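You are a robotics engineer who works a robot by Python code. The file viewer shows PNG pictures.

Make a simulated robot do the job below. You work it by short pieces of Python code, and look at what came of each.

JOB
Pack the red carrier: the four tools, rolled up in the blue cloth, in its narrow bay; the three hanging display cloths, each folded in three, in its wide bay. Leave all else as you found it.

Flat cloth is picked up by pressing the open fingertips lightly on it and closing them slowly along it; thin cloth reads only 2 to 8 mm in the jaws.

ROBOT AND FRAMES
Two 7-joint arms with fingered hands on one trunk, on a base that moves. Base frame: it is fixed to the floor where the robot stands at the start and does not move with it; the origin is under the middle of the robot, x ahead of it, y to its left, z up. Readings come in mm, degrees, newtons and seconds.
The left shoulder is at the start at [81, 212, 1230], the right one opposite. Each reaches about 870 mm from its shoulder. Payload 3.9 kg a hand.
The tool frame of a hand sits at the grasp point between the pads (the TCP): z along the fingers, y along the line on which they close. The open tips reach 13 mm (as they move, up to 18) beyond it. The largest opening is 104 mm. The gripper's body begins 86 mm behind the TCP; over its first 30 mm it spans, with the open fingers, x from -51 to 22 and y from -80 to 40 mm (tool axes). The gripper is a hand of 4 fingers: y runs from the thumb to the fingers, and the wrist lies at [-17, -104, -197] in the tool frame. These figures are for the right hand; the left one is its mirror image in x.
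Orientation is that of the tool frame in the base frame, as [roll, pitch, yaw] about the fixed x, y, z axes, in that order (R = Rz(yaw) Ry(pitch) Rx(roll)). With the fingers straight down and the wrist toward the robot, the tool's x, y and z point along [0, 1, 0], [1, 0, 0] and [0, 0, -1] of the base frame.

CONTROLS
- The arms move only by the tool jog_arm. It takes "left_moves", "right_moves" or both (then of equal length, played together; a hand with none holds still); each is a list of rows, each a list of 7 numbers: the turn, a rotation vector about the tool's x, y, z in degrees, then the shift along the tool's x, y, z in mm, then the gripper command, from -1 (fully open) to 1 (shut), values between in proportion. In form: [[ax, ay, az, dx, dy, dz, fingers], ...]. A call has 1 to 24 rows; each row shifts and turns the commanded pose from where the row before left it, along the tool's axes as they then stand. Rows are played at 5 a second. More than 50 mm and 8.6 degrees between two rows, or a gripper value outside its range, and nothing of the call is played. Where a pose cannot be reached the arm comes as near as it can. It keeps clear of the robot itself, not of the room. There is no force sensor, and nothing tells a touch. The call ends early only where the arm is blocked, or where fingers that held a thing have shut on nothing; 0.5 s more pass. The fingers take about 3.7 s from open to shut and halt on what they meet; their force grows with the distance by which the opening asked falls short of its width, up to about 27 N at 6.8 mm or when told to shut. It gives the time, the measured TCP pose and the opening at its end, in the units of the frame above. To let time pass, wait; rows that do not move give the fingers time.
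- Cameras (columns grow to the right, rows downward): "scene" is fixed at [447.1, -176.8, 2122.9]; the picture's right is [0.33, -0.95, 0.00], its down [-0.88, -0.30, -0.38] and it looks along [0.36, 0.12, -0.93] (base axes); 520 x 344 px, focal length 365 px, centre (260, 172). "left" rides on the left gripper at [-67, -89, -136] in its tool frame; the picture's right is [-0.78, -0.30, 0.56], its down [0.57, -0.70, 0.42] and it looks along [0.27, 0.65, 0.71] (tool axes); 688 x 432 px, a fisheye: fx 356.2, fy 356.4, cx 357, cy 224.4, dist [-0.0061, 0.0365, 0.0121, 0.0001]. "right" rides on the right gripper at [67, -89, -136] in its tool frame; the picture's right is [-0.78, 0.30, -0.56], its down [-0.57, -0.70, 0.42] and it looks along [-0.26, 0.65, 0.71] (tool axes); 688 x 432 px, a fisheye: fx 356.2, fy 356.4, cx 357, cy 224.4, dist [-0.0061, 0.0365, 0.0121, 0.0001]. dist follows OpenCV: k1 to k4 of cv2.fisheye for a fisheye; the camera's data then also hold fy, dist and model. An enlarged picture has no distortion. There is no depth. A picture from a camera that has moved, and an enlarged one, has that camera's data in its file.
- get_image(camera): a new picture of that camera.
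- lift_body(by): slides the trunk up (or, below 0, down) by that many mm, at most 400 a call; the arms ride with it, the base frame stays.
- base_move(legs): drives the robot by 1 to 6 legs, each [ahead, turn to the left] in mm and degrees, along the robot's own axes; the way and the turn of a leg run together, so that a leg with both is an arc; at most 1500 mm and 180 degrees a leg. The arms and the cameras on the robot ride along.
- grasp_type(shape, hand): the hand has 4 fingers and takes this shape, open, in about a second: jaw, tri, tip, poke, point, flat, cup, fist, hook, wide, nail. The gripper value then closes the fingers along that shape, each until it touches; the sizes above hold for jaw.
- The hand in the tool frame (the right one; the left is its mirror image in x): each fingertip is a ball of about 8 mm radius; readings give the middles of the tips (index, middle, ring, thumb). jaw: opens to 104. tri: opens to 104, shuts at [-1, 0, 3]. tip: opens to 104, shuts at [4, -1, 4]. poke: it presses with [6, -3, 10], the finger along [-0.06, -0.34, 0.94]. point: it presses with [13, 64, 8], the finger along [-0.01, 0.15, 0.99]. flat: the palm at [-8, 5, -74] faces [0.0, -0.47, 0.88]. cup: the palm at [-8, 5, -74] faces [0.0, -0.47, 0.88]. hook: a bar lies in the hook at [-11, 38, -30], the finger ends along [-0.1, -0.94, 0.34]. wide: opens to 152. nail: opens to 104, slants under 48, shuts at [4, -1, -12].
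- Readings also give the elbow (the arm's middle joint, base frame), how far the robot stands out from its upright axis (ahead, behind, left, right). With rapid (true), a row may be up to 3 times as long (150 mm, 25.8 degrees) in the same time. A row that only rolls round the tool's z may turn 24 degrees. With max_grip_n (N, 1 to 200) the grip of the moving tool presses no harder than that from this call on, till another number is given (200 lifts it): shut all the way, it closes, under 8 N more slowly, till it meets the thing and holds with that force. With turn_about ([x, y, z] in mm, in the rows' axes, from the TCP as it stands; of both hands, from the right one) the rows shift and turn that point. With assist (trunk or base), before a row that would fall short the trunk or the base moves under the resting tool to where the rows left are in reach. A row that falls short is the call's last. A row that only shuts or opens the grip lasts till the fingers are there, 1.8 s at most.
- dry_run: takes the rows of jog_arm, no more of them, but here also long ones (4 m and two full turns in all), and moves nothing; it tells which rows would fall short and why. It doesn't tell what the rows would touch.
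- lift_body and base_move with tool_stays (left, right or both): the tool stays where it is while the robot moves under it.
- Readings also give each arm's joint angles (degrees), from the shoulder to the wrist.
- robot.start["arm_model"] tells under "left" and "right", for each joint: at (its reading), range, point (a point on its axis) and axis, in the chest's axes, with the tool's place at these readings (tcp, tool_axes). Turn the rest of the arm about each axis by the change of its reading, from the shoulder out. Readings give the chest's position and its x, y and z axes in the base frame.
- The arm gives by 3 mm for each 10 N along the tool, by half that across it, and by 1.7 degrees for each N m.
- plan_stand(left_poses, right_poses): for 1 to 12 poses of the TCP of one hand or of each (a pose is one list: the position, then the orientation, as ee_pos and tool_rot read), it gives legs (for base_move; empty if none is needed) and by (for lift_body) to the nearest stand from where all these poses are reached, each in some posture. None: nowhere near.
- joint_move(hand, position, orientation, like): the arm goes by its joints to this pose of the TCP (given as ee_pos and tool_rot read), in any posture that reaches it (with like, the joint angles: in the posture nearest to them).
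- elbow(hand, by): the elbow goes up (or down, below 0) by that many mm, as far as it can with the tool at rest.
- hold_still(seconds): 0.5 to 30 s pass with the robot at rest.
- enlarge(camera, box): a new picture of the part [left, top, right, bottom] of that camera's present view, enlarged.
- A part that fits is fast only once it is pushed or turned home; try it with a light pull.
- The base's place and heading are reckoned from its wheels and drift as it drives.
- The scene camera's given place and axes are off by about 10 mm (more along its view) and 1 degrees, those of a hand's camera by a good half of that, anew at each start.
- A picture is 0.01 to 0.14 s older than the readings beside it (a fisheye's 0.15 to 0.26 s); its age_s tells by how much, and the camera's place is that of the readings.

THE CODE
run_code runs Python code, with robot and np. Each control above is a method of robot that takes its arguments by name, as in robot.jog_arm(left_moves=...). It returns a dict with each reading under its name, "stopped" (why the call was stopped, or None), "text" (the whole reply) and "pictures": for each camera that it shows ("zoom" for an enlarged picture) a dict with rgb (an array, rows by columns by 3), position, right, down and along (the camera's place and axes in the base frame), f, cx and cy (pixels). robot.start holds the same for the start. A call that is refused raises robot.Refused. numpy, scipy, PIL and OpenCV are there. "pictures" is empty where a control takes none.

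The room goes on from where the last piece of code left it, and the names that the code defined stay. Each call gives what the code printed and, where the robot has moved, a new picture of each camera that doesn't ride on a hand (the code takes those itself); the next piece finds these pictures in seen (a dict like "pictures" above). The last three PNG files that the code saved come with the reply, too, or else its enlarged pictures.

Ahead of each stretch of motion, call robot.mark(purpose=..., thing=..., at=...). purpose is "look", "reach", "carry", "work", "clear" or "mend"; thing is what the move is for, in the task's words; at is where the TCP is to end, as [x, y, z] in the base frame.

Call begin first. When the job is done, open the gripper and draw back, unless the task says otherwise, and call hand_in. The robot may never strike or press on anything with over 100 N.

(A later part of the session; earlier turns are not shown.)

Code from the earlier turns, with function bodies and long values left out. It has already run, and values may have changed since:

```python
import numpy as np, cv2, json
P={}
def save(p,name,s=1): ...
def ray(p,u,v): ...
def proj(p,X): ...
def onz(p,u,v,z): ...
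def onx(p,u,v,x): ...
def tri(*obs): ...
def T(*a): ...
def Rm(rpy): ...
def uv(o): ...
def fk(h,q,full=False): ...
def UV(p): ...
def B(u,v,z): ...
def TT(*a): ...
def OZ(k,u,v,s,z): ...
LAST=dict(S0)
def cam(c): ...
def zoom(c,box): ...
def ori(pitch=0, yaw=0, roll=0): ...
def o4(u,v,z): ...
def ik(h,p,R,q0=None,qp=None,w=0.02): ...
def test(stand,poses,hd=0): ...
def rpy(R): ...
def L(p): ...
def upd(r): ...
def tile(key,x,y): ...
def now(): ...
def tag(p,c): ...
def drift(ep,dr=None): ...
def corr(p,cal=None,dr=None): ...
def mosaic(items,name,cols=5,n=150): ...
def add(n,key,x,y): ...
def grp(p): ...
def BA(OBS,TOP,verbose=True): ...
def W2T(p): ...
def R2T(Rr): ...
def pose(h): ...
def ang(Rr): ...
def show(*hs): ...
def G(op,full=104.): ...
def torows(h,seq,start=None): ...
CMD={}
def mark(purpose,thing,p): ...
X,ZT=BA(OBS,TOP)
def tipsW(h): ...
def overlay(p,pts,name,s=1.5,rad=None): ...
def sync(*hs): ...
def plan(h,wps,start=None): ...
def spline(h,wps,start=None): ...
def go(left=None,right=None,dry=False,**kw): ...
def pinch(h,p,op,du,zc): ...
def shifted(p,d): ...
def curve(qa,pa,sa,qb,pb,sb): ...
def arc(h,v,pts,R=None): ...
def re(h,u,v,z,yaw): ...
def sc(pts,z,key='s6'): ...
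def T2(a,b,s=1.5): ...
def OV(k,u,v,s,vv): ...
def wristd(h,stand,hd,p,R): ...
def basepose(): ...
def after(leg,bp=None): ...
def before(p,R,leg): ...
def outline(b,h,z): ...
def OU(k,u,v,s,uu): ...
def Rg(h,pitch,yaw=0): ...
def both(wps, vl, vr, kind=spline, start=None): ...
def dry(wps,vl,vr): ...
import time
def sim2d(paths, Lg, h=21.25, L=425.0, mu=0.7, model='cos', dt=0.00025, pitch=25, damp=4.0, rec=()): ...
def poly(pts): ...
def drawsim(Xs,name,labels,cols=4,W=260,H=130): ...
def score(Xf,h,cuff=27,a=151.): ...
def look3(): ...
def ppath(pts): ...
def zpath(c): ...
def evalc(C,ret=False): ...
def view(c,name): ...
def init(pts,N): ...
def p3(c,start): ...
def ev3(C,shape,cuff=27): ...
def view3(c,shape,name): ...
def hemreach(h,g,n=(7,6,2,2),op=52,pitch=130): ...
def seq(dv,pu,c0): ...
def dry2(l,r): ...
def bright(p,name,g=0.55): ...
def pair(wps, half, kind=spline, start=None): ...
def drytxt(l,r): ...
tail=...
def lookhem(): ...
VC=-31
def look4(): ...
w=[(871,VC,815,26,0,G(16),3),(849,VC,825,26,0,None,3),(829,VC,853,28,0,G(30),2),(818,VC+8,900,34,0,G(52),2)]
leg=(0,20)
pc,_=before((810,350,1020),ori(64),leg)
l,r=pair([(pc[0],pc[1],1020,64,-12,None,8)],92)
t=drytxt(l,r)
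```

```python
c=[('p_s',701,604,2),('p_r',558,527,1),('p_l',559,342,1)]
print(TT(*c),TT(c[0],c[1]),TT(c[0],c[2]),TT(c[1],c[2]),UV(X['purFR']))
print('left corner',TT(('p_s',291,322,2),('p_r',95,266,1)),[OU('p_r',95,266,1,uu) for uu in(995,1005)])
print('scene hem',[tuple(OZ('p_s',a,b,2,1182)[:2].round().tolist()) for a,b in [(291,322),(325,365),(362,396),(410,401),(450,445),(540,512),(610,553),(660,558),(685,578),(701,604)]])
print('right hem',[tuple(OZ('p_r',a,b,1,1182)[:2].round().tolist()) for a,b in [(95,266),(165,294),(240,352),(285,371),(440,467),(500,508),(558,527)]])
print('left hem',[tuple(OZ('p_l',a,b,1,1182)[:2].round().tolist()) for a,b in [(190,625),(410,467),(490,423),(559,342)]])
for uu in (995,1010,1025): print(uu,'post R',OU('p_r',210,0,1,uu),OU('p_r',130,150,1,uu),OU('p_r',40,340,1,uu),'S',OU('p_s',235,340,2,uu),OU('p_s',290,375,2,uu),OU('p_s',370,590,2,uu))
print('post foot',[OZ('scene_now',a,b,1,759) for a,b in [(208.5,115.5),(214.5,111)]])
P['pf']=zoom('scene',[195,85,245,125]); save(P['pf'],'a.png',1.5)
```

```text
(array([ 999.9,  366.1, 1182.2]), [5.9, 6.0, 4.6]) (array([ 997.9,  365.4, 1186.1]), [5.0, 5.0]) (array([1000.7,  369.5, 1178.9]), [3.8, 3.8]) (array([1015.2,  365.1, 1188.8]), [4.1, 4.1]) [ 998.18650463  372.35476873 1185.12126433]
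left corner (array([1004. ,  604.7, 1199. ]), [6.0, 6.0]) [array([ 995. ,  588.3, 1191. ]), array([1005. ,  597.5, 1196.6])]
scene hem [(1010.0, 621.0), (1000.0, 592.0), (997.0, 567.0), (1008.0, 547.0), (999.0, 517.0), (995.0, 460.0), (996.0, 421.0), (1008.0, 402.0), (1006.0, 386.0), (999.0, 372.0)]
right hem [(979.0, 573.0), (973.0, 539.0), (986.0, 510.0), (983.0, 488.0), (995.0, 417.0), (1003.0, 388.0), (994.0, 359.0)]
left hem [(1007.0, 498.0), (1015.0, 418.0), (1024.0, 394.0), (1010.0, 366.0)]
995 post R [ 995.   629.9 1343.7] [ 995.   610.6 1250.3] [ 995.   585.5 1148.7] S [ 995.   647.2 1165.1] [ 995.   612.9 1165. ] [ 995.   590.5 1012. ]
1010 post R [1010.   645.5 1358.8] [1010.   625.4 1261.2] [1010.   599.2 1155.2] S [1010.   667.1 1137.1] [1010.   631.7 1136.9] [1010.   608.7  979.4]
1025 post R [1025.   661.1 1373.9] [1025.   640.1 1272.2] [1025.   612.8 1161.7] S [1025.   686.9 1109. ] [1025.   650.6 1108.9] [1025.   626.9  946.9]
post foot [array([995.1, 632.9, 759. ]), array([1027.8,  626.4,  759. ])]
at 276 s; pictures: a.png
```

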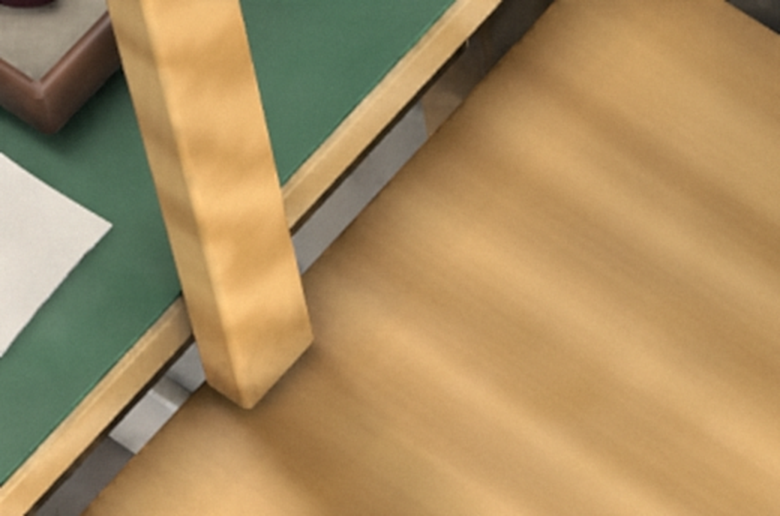

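```python
gl,gr=(1004,567,1215),(1009,390,1209)
def hemreach(h,g,n=(5,5,2,2),op=52,pitch=130,f=0.65):
    g=np.array(g,float); p0=CMD[h][0]; a=g+[-38,0,-56]; m=(p0+a)/2+[0,0,-4]; m[1]=p0[1]+f*(a[1]-p0[1])
    return spline(h,[(m,Rg(h,(ang(CMD[h][1])[0]+pitch)/2+2,3),G(op),n[0]),(a,Rg(h,pitch-4),None,n[1]),(g+[-6,0,-24],Rg(h,pitch),None,n[2]),(g,None,None,n[3])])
ll,rr=hemreach('left',gl),hemreach('right',gr); go(ll,rr,dry=True)
st={'left':ll[-1][:2],'right':rr[-1][:2]}
for k,w in {'a':[(903,460,1275,125,7,None,2),(838,415,1440,108,14,None,3),(778,375,1615,89,11,None,3),(728,352,1680,77,6,None,2)],
            'b':[(900,440,1275,125,10,None,2),(825,370,1430,108,22,None,3),(770,325,1595,89,22,None,3),(735,300,1650,77,18,None,2)]}.items():
    l2,r2=pair(w,88.5,spline,st); print(k,drytxt(ll+l2,rr+r2))
```

```text
left 14 rows; max step 29.1 7.1
right 14 rows; max step 28.1 7.1
left hand would fall short: row 10, 11, 12 (row 10: joint 7 at its end (1 is at the shoulder); short by 20.0 mm and 5.0 degrees; another posture of the arm reaches the last pose; with assist the robot looks for a place from which the rows are in reach)
left fingertips at the last pose, as now bent (base frame): [[1111.0, 226.0, 1243.0], [1119.0, 245.0, 1244.0], [1124.0, 266.0, 1243.0], [1156.0, 221.0, 1190.0]]
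right fingertips at the last pose, as now bent (base frame): [[1067.0, 76.0, 1236.0], [1062.0, 56.0, 1239.0], [1055.0, 35.0, 1239.0], [1106.0, 53.0, 1184.0]]
a left hand would fall short: row 10, 11, 12, 13, 14 (row 10: joint 7 at its end; short by 20.0 mm and 5.0 degrees
b left hand would fall short: row 10, 11, 12, 13, 14 (row 10: joint 7 at its end; short by 20.0 mm and 5.0 degrees
at 276 s; pictures: scene
```

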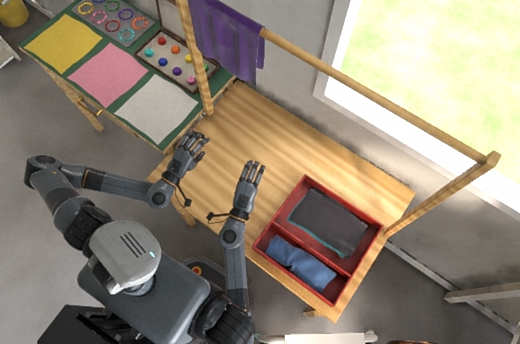

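```python
def hemreach(h,g,n=(5,5,2,2),op=52,pitch=130,f=0.65,yaw=0):
    g=np.array(g,float); p0=CMD[h][0]; a=g+[-38,0,-56]; m=(p0+a)/2+[0,0,-4]; m[1]=p0[1]+f*(a[1]-p0[1])
    return spline(h,[(m,Rg(h,(ang(CMD[h][1])[0]+pitch)/2+2,yaw+5),G(op),n[0]),(a,Rg(h,pitch-4,yaw+2),None,n[1]),(g+[-6,0,-24],Rg(h,pitch,yaw),None,n[2]),(g,None,None,n[3])])
for dl,yw in ((-5,8),(0,0),(0,6),(4,0),(4,5),(8,0),(8,5)):
    DEL={'left':dl,'right':10}
    ll,rr=hemreach('left',gl,yaw=yw),hemreach('right',gr); st={'left':ll[-1][:2],'right':rr[-1][:2]}
    w=[(903,460,1275,125,7,None,2),(838,415,1440,108,14,None,3),(778,375,1615,89,11,None,3),(728,352,1680,77,6,None,2)]
    l2,r2=pair(w,88.5,spline,st); print(dl,yw,drytxt(ll+l2,rr+r2))
```

```text
-5 8 every row is in reach
0 0 left hand would fall short: row 12, 13, 14 (row 12: joint 7 at its end; short by 21.0 mm and 3.0 degrees
0 6 every row is in reach
4 0 every row is in reach
4 5 every row is in reach
8 0 every row is in reach
8 5 every row is in reach
at 276 s; pictures: scene
```

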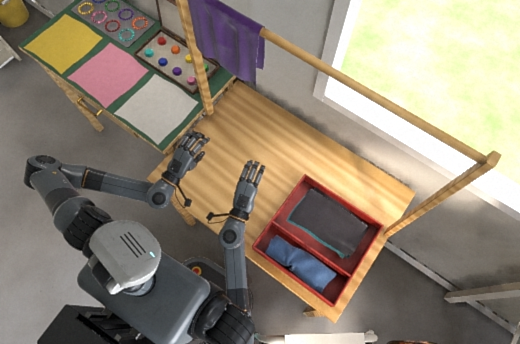

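```python
DEL={'left':2,'right':10}
ll,rr=hemreach('left',gl,yaw=7),hemreach('right',gr)
t=drytxt(ll,rr); print(t)
if t=='every row is in reach':
    mark('reach','the purple display cloth',gr); go(ll,rr)
    now(); save(P['left_now'],'l.png',1.5); save(P['right_now'],'r.png',1.5); save(zoom('scene',[160,0,300,120]),'a.png',1.7)
```

```text
every row is in reach
left off [ 0.2 -1.  -0.5] left uvz [1004.2  566.  1214.5] pitch,yaw,roll [129.8   8.6  -1.5] open 51.4 tips [[-10.6, 33.8, 3.7], [10.3, 33.5, 4.3], [31.5, 34.4, -0.4], [0.2, -35.2, 2.9]] q [  50.   48.  -54.   54. -102.  -91.  166.] t 280.0
right off [-0.4 -0.6 -0.3] right uvz [1008.6  389.4 1208.7] pitch,yaw,roll [129.4   7.9  -6.4] open 51.1 tips [[9.9, 32.9, 3.3], [-11.5, 34.2, 4.4], [-31.9, 34.1, 0.3], [0.1, -35.0, 2.8]] q [  66.   -0.  -42.   26. -133.  -85.  151.] t 280.0
at 280 s; pictures: scene, l.png, r.png, a.png
```

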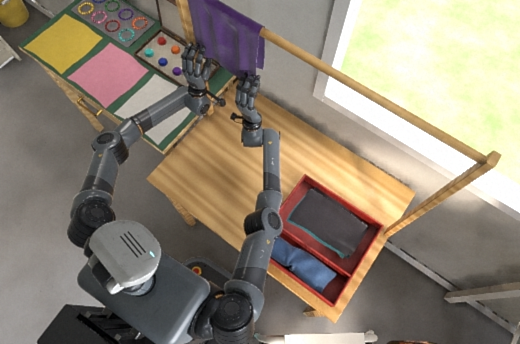

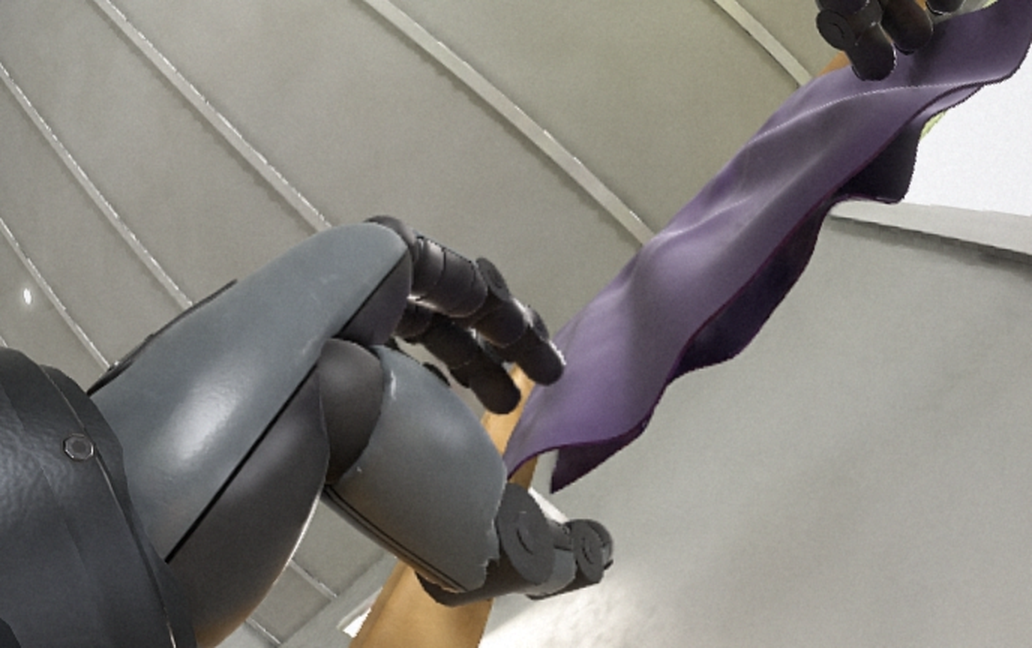

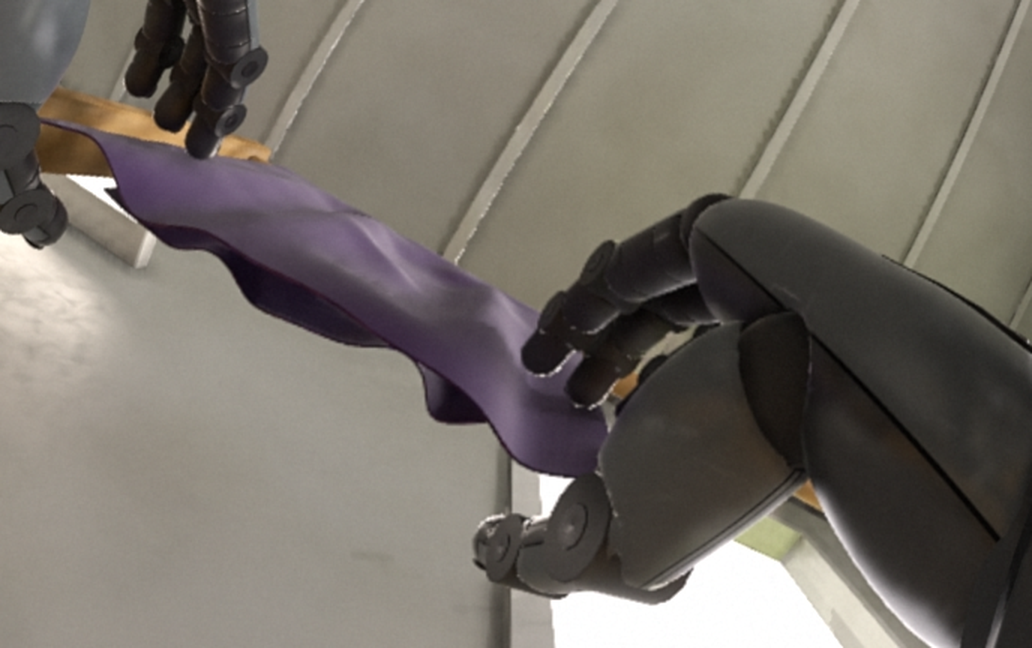

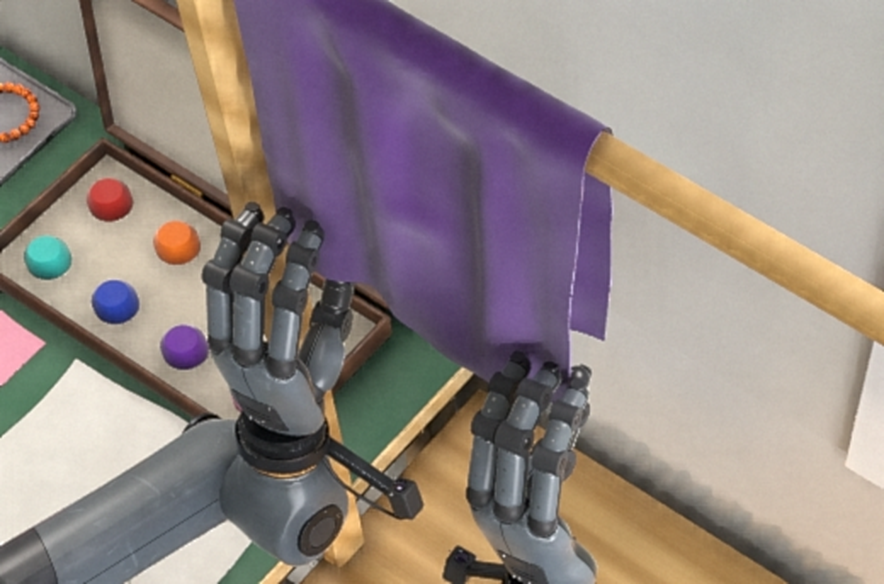

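```python
for z in (1180,1190,1200):
    print(z,'L',[tuple(OZ('left_now',a,b,1.5,z)[:2].round().tolist()) for a,b in [(505,478),(530,457),(560,447),(640,420),(670,378)]],' R->L',[tuple(OZ('right_now',a,b,1.5,z)[:2].round().tolist()) for a,b in [(40,122),(95,140),(120,190),(150,222)]],' S',[tuple(OZ('p_s',a,b,2,z)[:2].round().tolist()) for a,b in [(325,365),(362,396),(410,401)]])
for z in (1175,1185,1195):
    print(z,'R',[tuple(OZ('right_now',a,b,1.5,z)[:2].round().tolist()) for a,b in [(595,472),(530,469),(490,420)]],' L->R',[tuple(OZ('left_now',a,b,1.5,z)[:2].round().tolist()) for a,b in [(1030,40),(1010,76),(950,90)]],' S',[tuple(OZ('p_s',a,b,2,z)[:2].round().tolist()) for a,b in [(685,578),(660,558),(610,553)]])
```

```text
1180 L [(996.0, 563.0), (996.0, 553.0), (999.0, 545.0), (1008.0, 525.0), (1005.0, 512.0)]  R->L [(994.0, 575.0), (990.0, 550.0), (999.0, 534.0), (1002.0, 520.0)]  S [(1001.0, 593.0), (998.0, 568.0), (1009.0, 548.0)]
1190 L [(999.0, 569.0), (999.0, 558.0), (1002.0, 550.0), (1012.0, 528.0), (1008.0, 514.0)]  R->L [(997.0, 586.0), (993.0, 560.0), (1002.0, 542.0), (1006.0, 527.0)]  S [(996.0, 587.0), (992.0, 562.0), (1003.0, 542.0)]
1200 L [(1002.0, 575.0), (1002.0, 564.0), (1006.0, 554.0), (1015.0, 531.0), (1012.0, 516.0)]  R->L [(1000.0, 597.0), (996.0, 569.0), (1006.0, 550.0), (1010.0, 534.0)]  S [(990.0, 580.0), (987.0, 555.0), (998.0, 536.0)]
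1175 R [(1001.0, 381.0), (1008.0, 396.0), (1001.0, 412.0)]  L->R [(1007.0, 389.0), (1010.0, 400.0), (1001.0, 416.0)]  S [(1010.0, 389.0), (1012.0, 405.0), (1000.0, 425.0)]
1185 R [(1004.0, 377.0), (1012.0, 394.0), (1005.0, 410.0)]  L->R [(1011.0, 380.0), (1014.0, 392.0), (1004.0, 410.0)]  S [(1004.0, 385.0), (1006.0, 400.0), (995.0, 420.0)]
1195 R [(1008.0, 373.0), (1016.0, 391.0), (1008.0, 409.0)]  L->R [(1015.0, 372.0), (1018.0, 384.0), (1008.0, 404.0)]  S [(998.0, 380.0), (1000.0, 396.0), (989.0, 415.0)]
at 280 s; pictures: none, as the robot has not moved
```

```python
go(plan('left',[(None,None,1,1)]),plan('right',[(None,None,1,1)]),max_grip_n=20)
time.sleep(0.4)
now(); save(P['left_now'],'l.png',1.5); save(P['right_now'],'r.png',1.5)
for k,w in {'a':[(903,460,1275,125,7,None,4),(838,415,1440,108,14,None,5),(778,375,1615,89,11,None,5),(728,352,1680,77,8,None,3)],
            'b':[(900,455,1275,125,8,None,4),(830,400,1435,108,16,None,5),(770,355,1605,89,18,None,5),(725,330,1665,77,18,None,3)]}.items():
    l2,r2=pair(w,89.5); print(k,drytxt(l2,r2))
```

```text
left off [-0.7 -0.  -0.2] left uvz [1003.3  567.  1214.8] pitch,yaw,roll [129.8   8.6  -1.6] open 0.0 tips [[-7.9, 5.6, 4.4], [11.4, 2.7, 4.8], [28.3, -0.1, -0.4], [0.6, -7.2, 2.1]] q [  50.   48.  -54.   54. -102.  -91.  166.] t 283.3
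right off [-0.8  0.1  0.7] right uvz [1008.2  390.1 1209.7] pitch,yaw,roll [129.5   7.9  -6.4] open 0.0 tips [[7.1, 3.2, 4.0], [-11.2, 1.7, 4.7], [-28.7, 0.3, 1.4], [-1.1, -7.8, 2.6]] q [  66.   -0.  -42.   26. -133.  -85.  151.] t 283.3
a every row is in reach
b every row is in reach
at 285 s; pictures: scene, l.png, r.png
```

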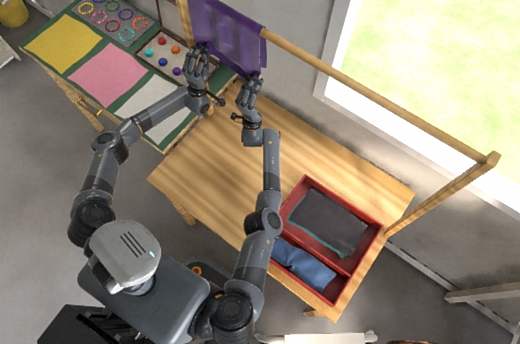

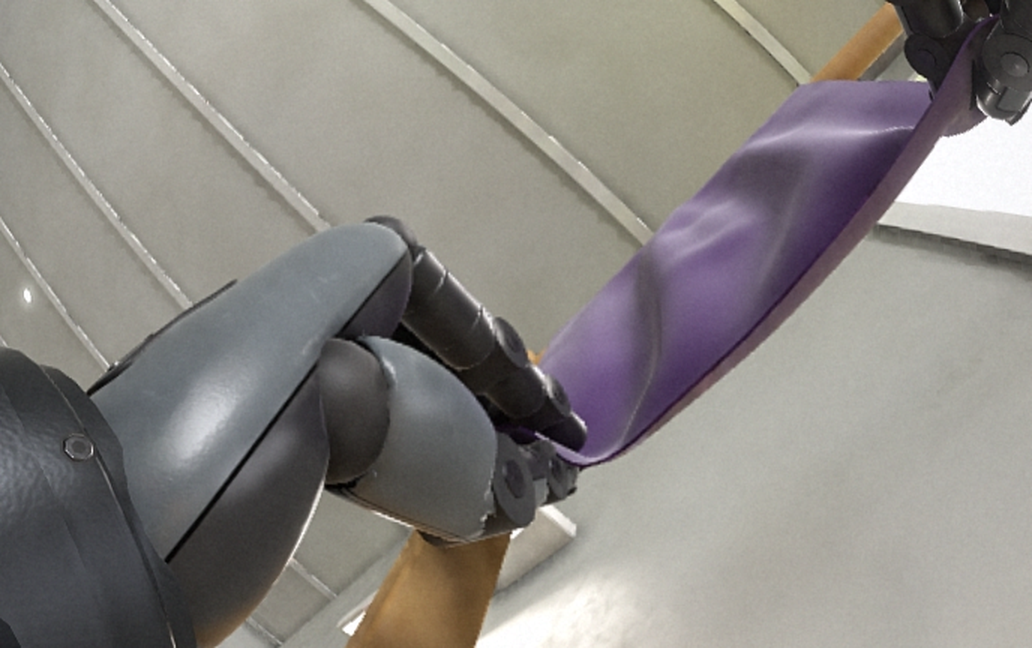

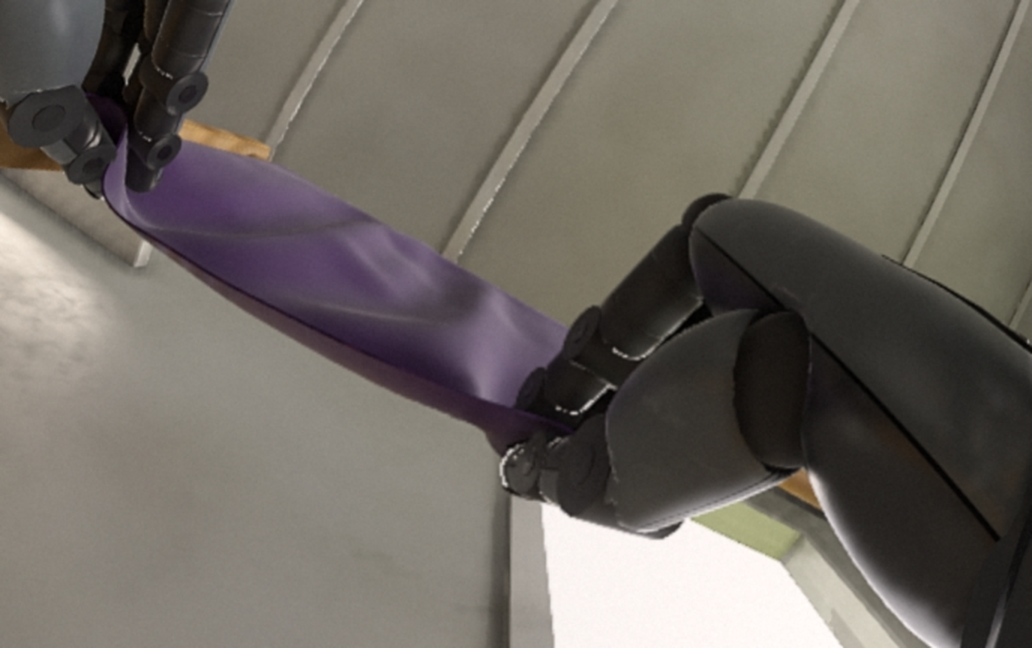

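```python
l,r=pair([(900,455,1275,125,8,None,4),(830,400,1435,108,16,None,5),(770,355,1605,89,18,None,5),(725,330,1665,77,18,None,3)],90)
print([round(float(np.linalg.norm(a[0]-b[0])),1) for a,b in zip(l,r)])
t=drytxt(l,r); print(t)
if t=='every row is in reach':
    mark('carry','the purple display cloth',r[-1][0]); go(l,r)
    now(); save(P['left_now'],'l.png',1.5); save(P['right_now'],'r.png',1.5)
```

```text
[178.0, 178.7, 179.3, 180.0, 180.4, 180.4, 180.2, 180.0, 180.0, 180.1, 180.1, 180.0, 180.0, 180.0, 180.0, 180.0, 180.0]
every row is in reach
left off [-0.3 -1.2 -0.7] left uvz [ 696.8  414.4 1664.3] pitch,yaw,roll [76.9 20.2  0.3] open 0.0 tips [[-7.9, 5.6, 4.4], [11.1, 3.6, 4.7], [28.3, -0.1, -0.4], [1.7, -5.9, 1.6]] q [ 115.   63.  -34.  117.   24. -105.   50.] t 289.1
right off [-1.3 -2.3  0.3] right uvz [ 751.5  242.1 1665.3] pitch,yaw,roll [77.3 27.9  2.4] open 0.0 tips [[7.5, 4.3, 3.9], [-11.6, 2.6, 4.5], [-28.7, 0.3, 1.4], [-0.2, -6.2, 2.6]] q [101.  31. -14. 111.  19. -86.  45.] t 289.1
at 289 s; pictures: scene, l.png, r.png
```

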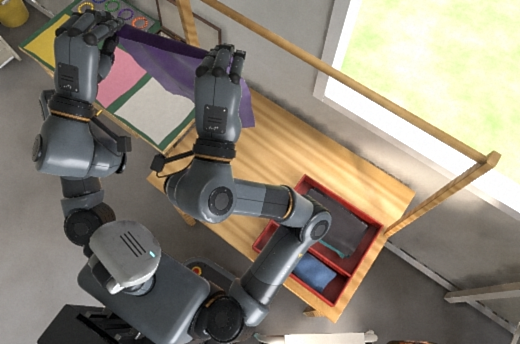

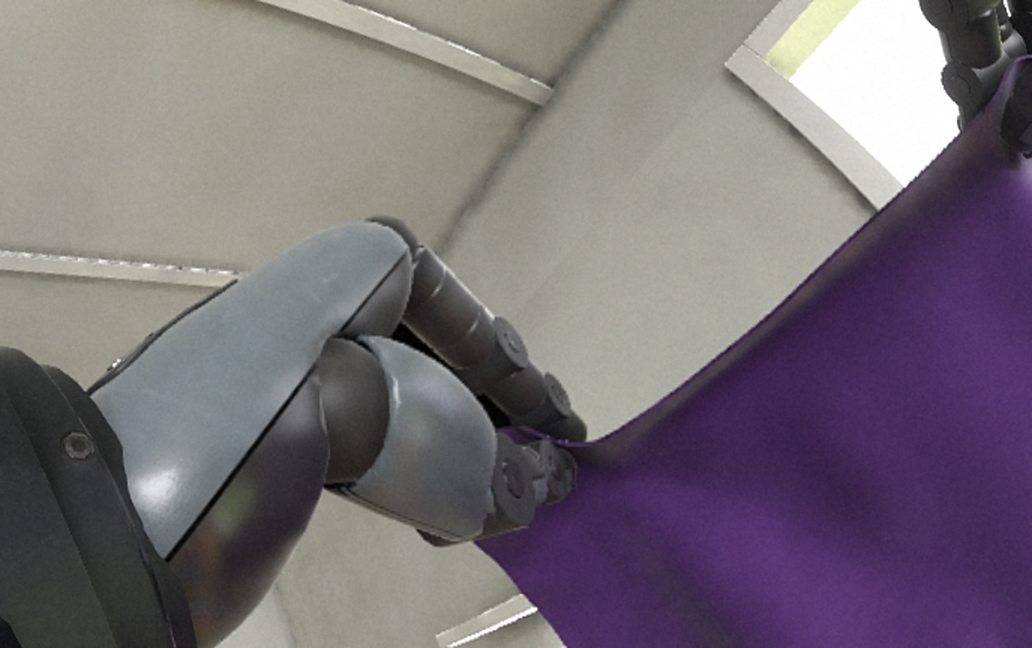

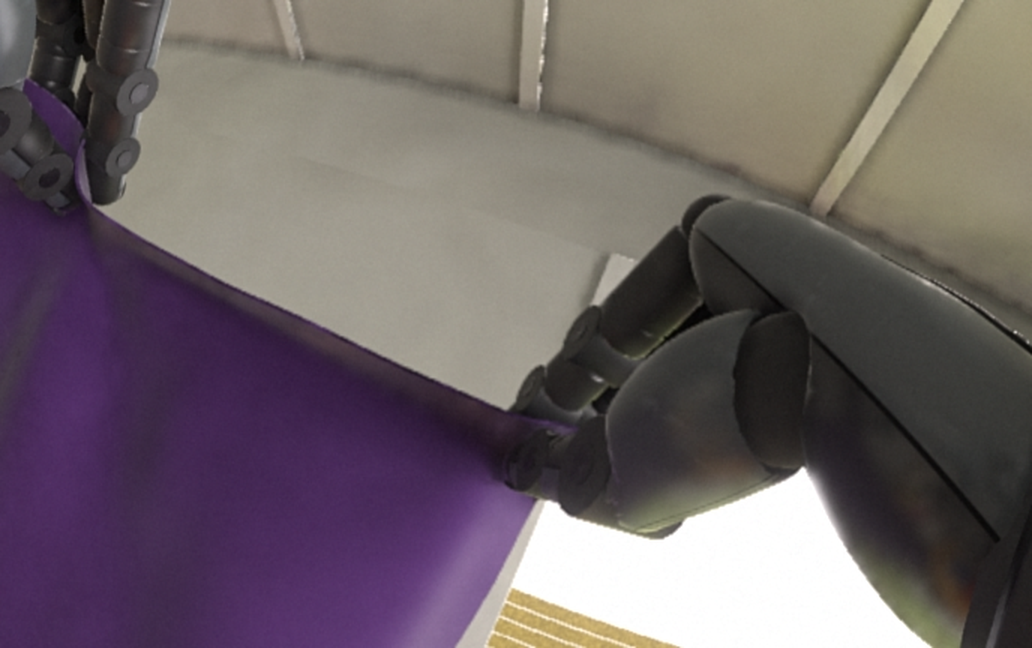

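```python
mark('carry','the purple display cloth',(962,-121,1246))
rb=upd(robot.base_move(legs=[[0,-20]])); sync(); show(); print(basepose())
w=[(805,70,1510,57,0,None,6),(890,-12,1345,37,0,None,6),(948,-31,1265,24,0,None,5),(962,-31,1246,20,0,None,3)]
l,r=pair(w,90); l2,r2=pair(tail[2:],90,plan,{'left':l[-1][:2],'right':r[-1][:2]}); t=drytxt(l+l2,r+r2); print(t)
print([round(float(np.linalg.norm(a[0]-b[0])),1) for a,b in zip(l,r)])
if t=='every row is in reach':
    go(l,r); time.sleep(0.8); lookhem()
```

```text
left uvz [ 739.6  279.8 1664.9] pitch,yaw,roll [76.8  0.4  0.5] open 0.0 tips [[-7.9, 5.6, 4.4], [11.1, 3.6, 4.7], [28.3, -0.1, -0.4], [1.7, -5.9, 1.6]] q [ 115.   63.  -34.  117.   25. -105.   50.] t 291.2
right uvz [ 733.5  100.2 1664.9] pitch,yaw,roll [77.3  8.3  2.4] open 0.0 tips [[6.3, 4.3, 5.0], [-11.6, 2.6, 4.5], [-28.7, 0.3, 1.4], [-0.2, -6.2, 2.6]] q [101.  30. -14. 111.  19. -86.  45.] t 291.2
(array([330.17286134, 224.12503539]), np.float64(-14.624624873768834))
every row is in reach
[179.8, 179.8, 179.9, 179.9, 180.0, 180.0, 180.0, 180.0, 180.0, 180.0, 180.0, 180.0, 180.0, 180.0, 180.0, 180.0, 180.0, 180.0, 180.0, 180.0]
left off [ 1.5 -0.1  0.3] left uvz [ 963.5   58.9 1246.3] pitch,yaw,roll [19.9  0.3  1.8] open 0.0 tips [[-7.9, 5.6, 4.4], [10.7, 3.8, 6.7], [28.3, -0.1, -0.4], [1.7, -5.9, 1.6]] q [106.  43. -76.  97.  54. -93.  88.] t 296.4
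right off [ 2.4  1.7 -0.4] right uvz [ 964.4 -119.3 1245.6] pitch,yaw,roll [20.2  3.8  9.2] open 0.0 tips [[7.1, 4.4, 5.4], [-11.6, 2.6, 4.5], [-28.7, 0.3, 1.4], [-0.2, -5.4, 2.1]] q [ 60.  32.  -5.  95.  44. -88.  20.] t 296.4
at 297 s; pictures: scene, a.png, r.png, l.png
```

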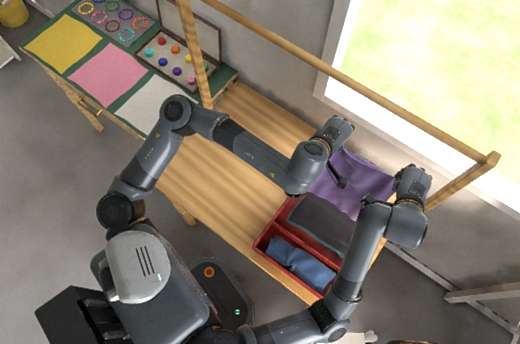

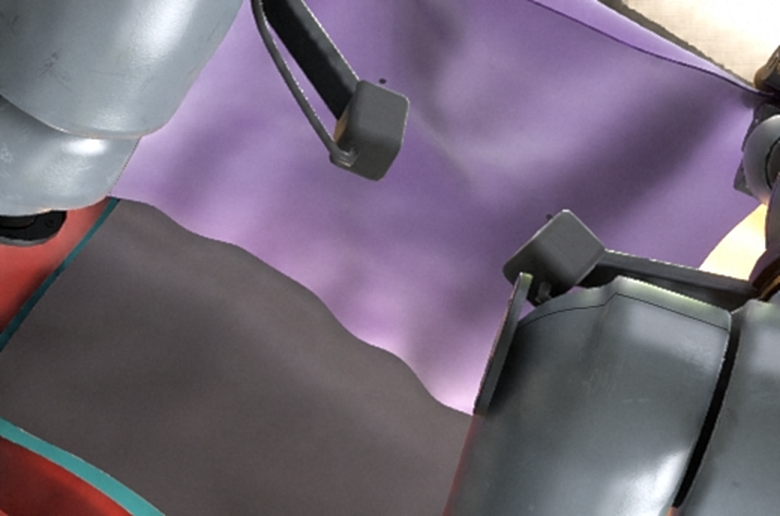

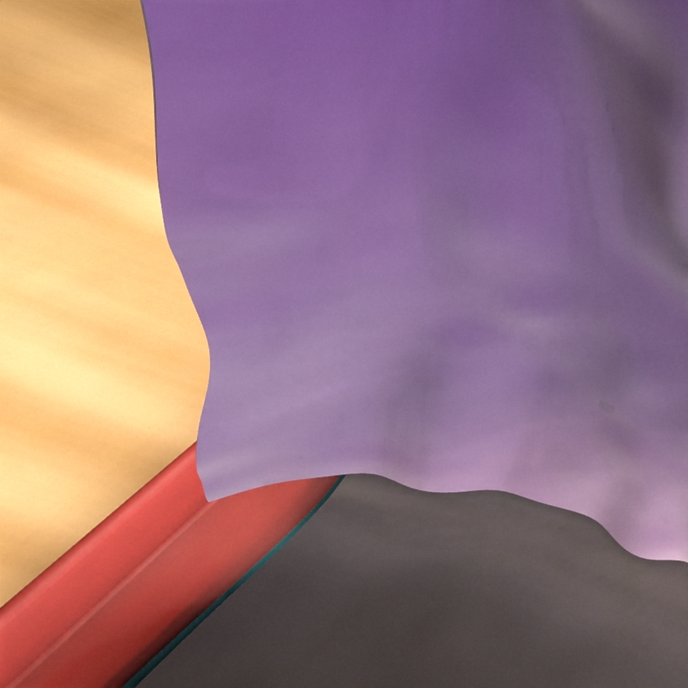

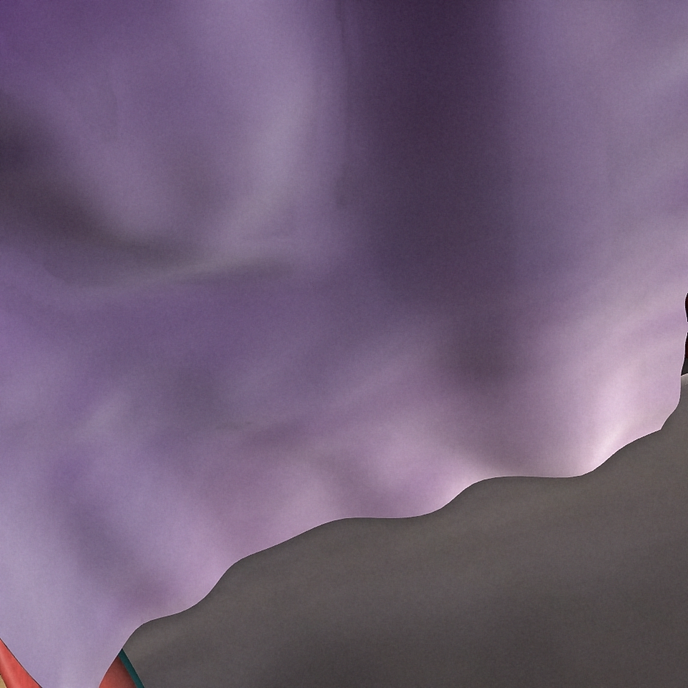

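```python
old=(P['h_r']['rgb'].copy())
lookhem(); print(np.abs(P['h_r']['rgb'].astype(int)-old).mean())
save(P['left_now'],'l.png',1.5); save(P['right_now'],'r.png',1.5); save(zoom('scene',[290,110,440,250]),'a.png',2)
for z in (810,830): print(z,'R',[tuple(OZ('h_r',a,b,1,z)[:2].round().tolist()) for a,b in [(208,501),(365,474),(500,491),(595,518),(650,559)]],'\n   L',[tuple(OZ('h_l',a,b,1,z)[:2].round().tolist()) for a,b in [(100,688),(140,627),(240,560),(350,518),(490,478),(590,473),(661,430)]],'\n   S',[tuple(OZ('h_s',a,b,1.5,z)[:2].round().tolist()) for a,b in [(150,204),(235,246),(315,293),(400,355),(445,404)]])
print(TT(('h_s',150,204,1.5),('h_r',365,474,1)),TT(('h_s',235,246,1.5),('h_r',500,491,1)),TT(('h_s',315,293,1.5),('h_r',595,518,1)))
print(UV(np.array(LAST['left_elbow'])),UV(np.array(LAST['right_elbow'])))
```

```text
8.271931900126194
810 R [(926.0, 120.0), (949.0, 80.0), (959.0, 28.0), (962.0, -17.0), (956.0, -50.0)] 
   L [(930.0, 101.0), (944.0, 73.0), (953.0, 22.0), (955.0, -24.0), (953.0, -75.0), (946.0, -102.0), (950.0, -130.0)] 
   S [(953.0, 76.0), (960.0, 29.0), (963.0, -17.0), (961.0, -69.0), (953.0, -100.0)]
830 R [(923.0, 113.0), (945.0, 75.0), (955.0, 24.0), (957.0, -19.0), (951.0, -51.0)] 
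   L [(927.0, 97.0), (940.0, 70.0), (949.0, 21.0), (950.0, -24.0), (948.0, -73.0), (941.0, -99.0), (946.0, -126.0)] 
   S [(946.0, 75.0), (953.0, 28.0), (956.0, -17.0), (954.0, -68.0), (946.0, -99.0)]
(array([944.9,  74.5, 831.2]), [0.3, 0.3]) (array([960.4,  28.8, 807.3]), [0.6, 0.6]) (array([960.6, -17.4, 816.9]), [0.2, 0.2])
[ 746.25694751  412.05604994 1321.9       ] [ 585.30822865 -173.40728785 1113.        ]
at 298 s; pictures: l.png, r.png, a.png
```

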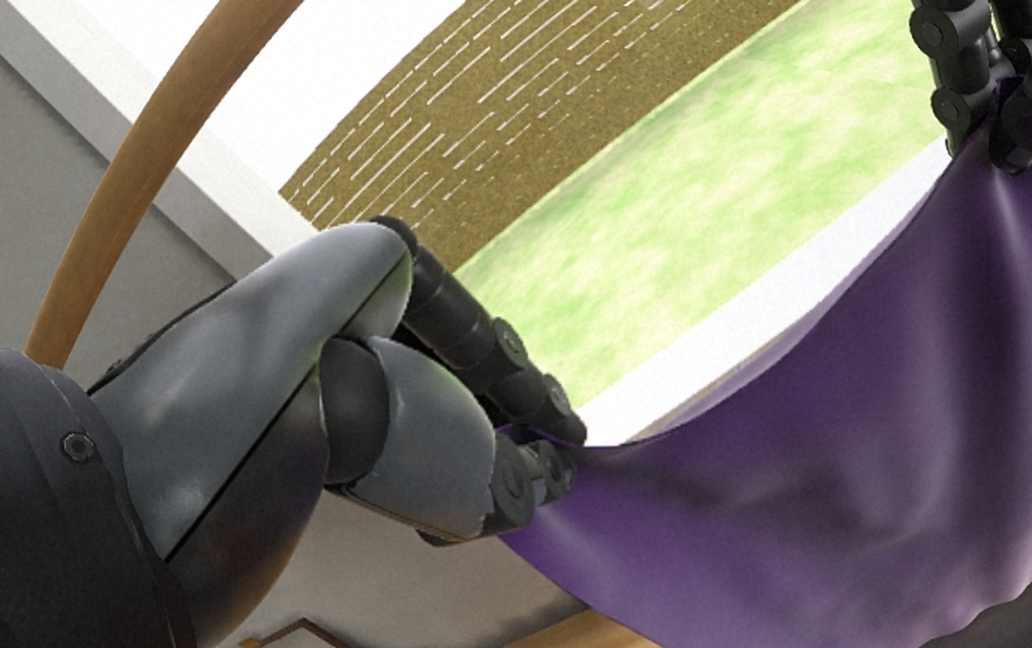

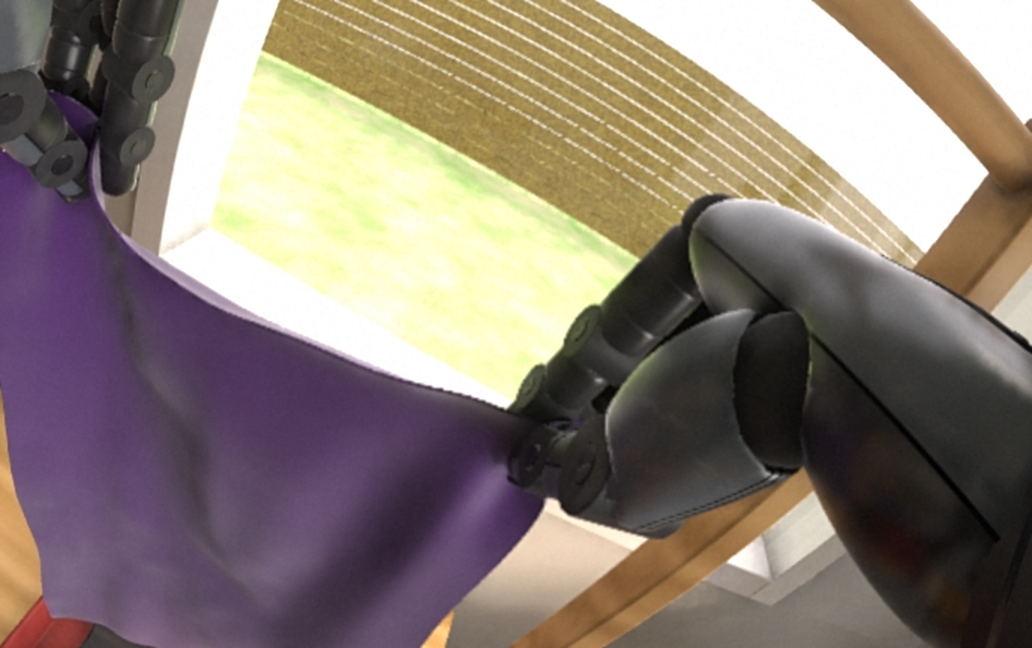

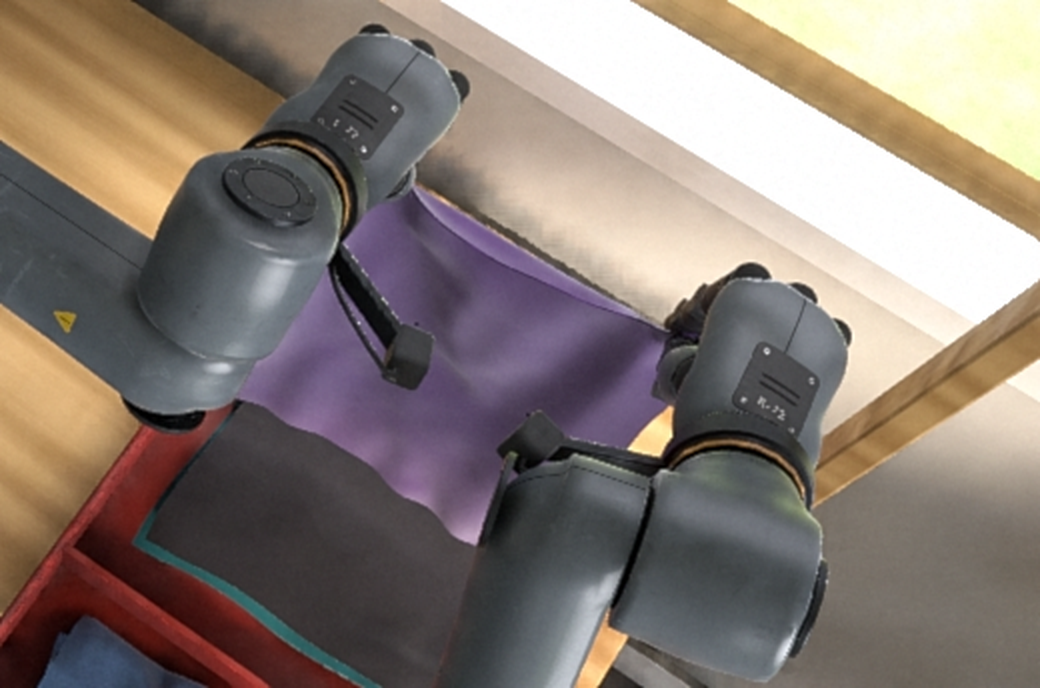

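```python
def pair2(wps,half):
    # wps: (u,vc,z,pitch,du,dz,grip,n): du,dz = left minus right
    return [spline(h,[((w[0]+s*w[4]/2,w[1]+s*half,w[2]+s*w[5]/2),Rg(h,w[3]),w[6],w[7]) for w in wps]) for h,s in(('left',1),('right',-1))]
l,r=pair2([(984,-35,1236,20,0,-9,None,4)],92.5)
mark('carry','the purple display cloth',r[-1][0]); go(l,r); time.sleep(1.0); lookhem()
save(P['left_now'],'l2.png',1.2); save(P['h_r'],'r.png'); save(P['h_l'],'l.png')
```

```text
left off [ 1.7 -0.3 -0.6] left uvz [ 985.7   57.2 1230.9] pitch,yaw,roll [20.   0.3  1.8] open 0.0 tips [[-7.9, 5.6, 4.4], [10.7, 3.8, 6.7], [28.3, -0.1, -0.4], [1.7, -5.9, 1.6]] q [104.  42. -78.  94.  53. -90.  87.] t 299.1
right off [ 2.1  2.1 -0.4] right uvz [ 986.1 -125.4 1240.1] pitch,yaw,roll [20.4  3.8  9.2] open 0.0 tips [[7.1, 4.4, 5.4], [-11.6, 2.6, 4.5], [-28.7, 0.3, 1.4], [-0.2, -5.4, 2.1]] q [ 62.  31.  -6.  89.  43. -84.  17.] t 299.1
at 300 s; pictures: scene, l2.png, r.png, l.png
```

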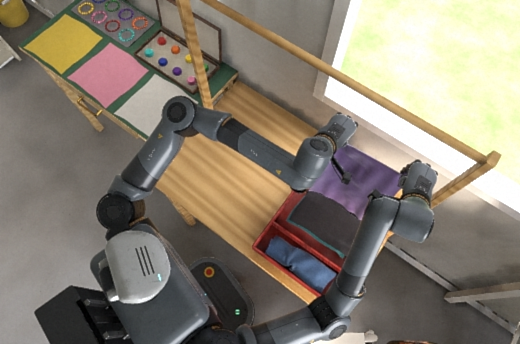

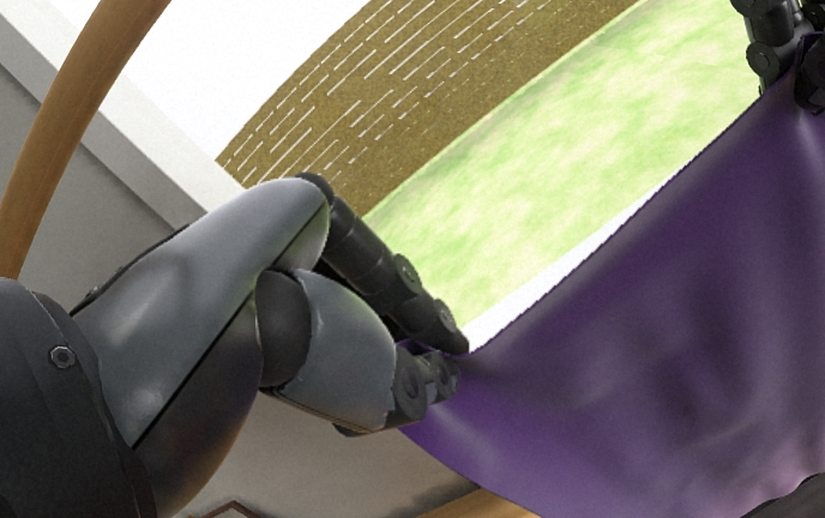

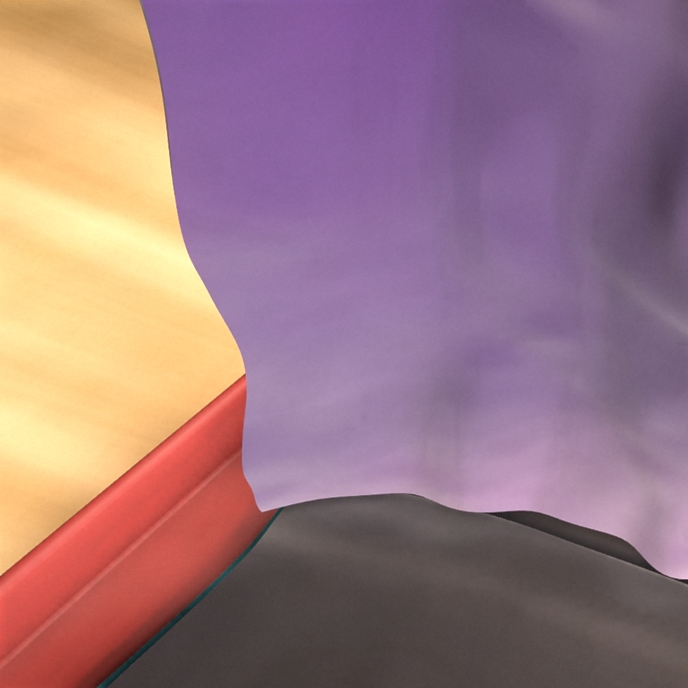

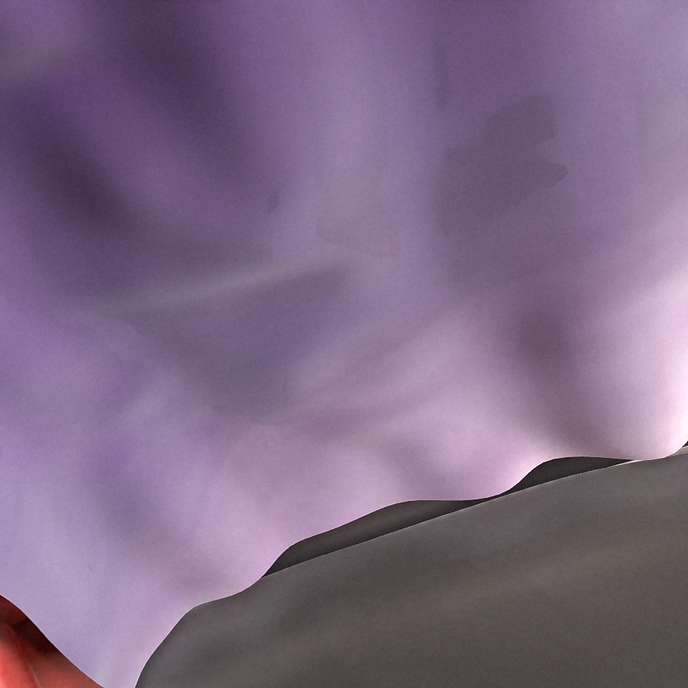

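```python
VC=-36
w=[(981,VC,1223,20,0,-9,None,3),(960,VC,1214,20,0,-9,None,3),(934,VC,1207,20,0,-9,None,3),(895,VC,1163,20,0,-9,None,4),(812,VC,1056,21,0,-9,None,9)]
w2=[(905,VC,1014,22,2,-8,None,6),(989,VC,935,24,3,-7,None,7)]
l,r=pair2(w+w2,92.5); go(l,r,dry=True)
mark('work','the purple display cloth',r[-1][0])
go(l[:22],r[:22]); go(l[22:],r[22:])
now(); P['h_s']=zoom('scene',[270,160,400,260]); save(P['h_s'],'a.png',1.7); save(P['left_now'],'l.png',1.5); save(P['right_now'],'r.png',1.5)
```

```text
left 35 rows; max step 21.6 0.3
right 35 rows; max step 21.3 0.3
every row is in reach
left fingertips at the last pose, as now bent (base frame): [[966.0, -259.0, 930.0], [970.0, -242.0, 929.0], [970.0, -223.0, 933.0], [957.0, -247.0, 928.0]]
right fingertips at the last pose, as now bent (base frame): [[909.0, -420.0, 938.0], [903.0, -436.0, 934.0], [895.0, -453.0, 934.0], [897.0, -424.0, 935.0]]
left off [ 1.4  0.1 -0.3] left uvz [ 813.4   56.6 1051.2] pitch,yaw,roll [20.7  0.5  2.1] open 0.0 tips [[-7.9, 5.6, 4.4], [10.7, 3.8, 6.7], [28.3, -0.1, -0.4], [1.7, -5.9, 1.6]] q [  97.   37.  -91.  126.   44. -105.  123.] t 305.8
right off [ 2.   0.8 -0.6] right uvz [ 814.  -127.7 1059.9] pitch,yaw,roll [21.   3.6  9.3] open 0.0 tips [[7.1, 4.4, 5.4], [-11.6, 2.6, 4.5], [-28.7, 0.3, 1.4], [-0.2, -5.4, 2.1]] q [ 13.  28.   3. 133.  39. -81.  16.] t 305.8
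left off [ 1.1 -1.2 -0.2] left uvz [991.6  55.3 931.3] pitch,yaw,roll [24.   0.4  1.6] open 0.0 tips [[-7.9, 5.6, 4.4], [10.7, 3.8, 6.7], [28.3, -0.1, -0.4], [1.7, -5.9, 1.6]] q [  87.   32. -105.   92.   27.  -76.  118.] t 309.0
right off [1.7 1.5 0.6] right uvz [ 989.2 -127.   939.1] pitch,yaw,roll [24.4  4.5  9.2] open 0.0 tips [[7.1, 4.4, 5.4], [-11.6, 2.6, 4.5], [-28.7, 0.3, 1.4], [-0.4, -6.0, 2.0]] q [ 28.  21. -11.  91.  32. -51.   6.] t 309.0
at 309 s; pictures: scene, a.png, l.png, r.png
```

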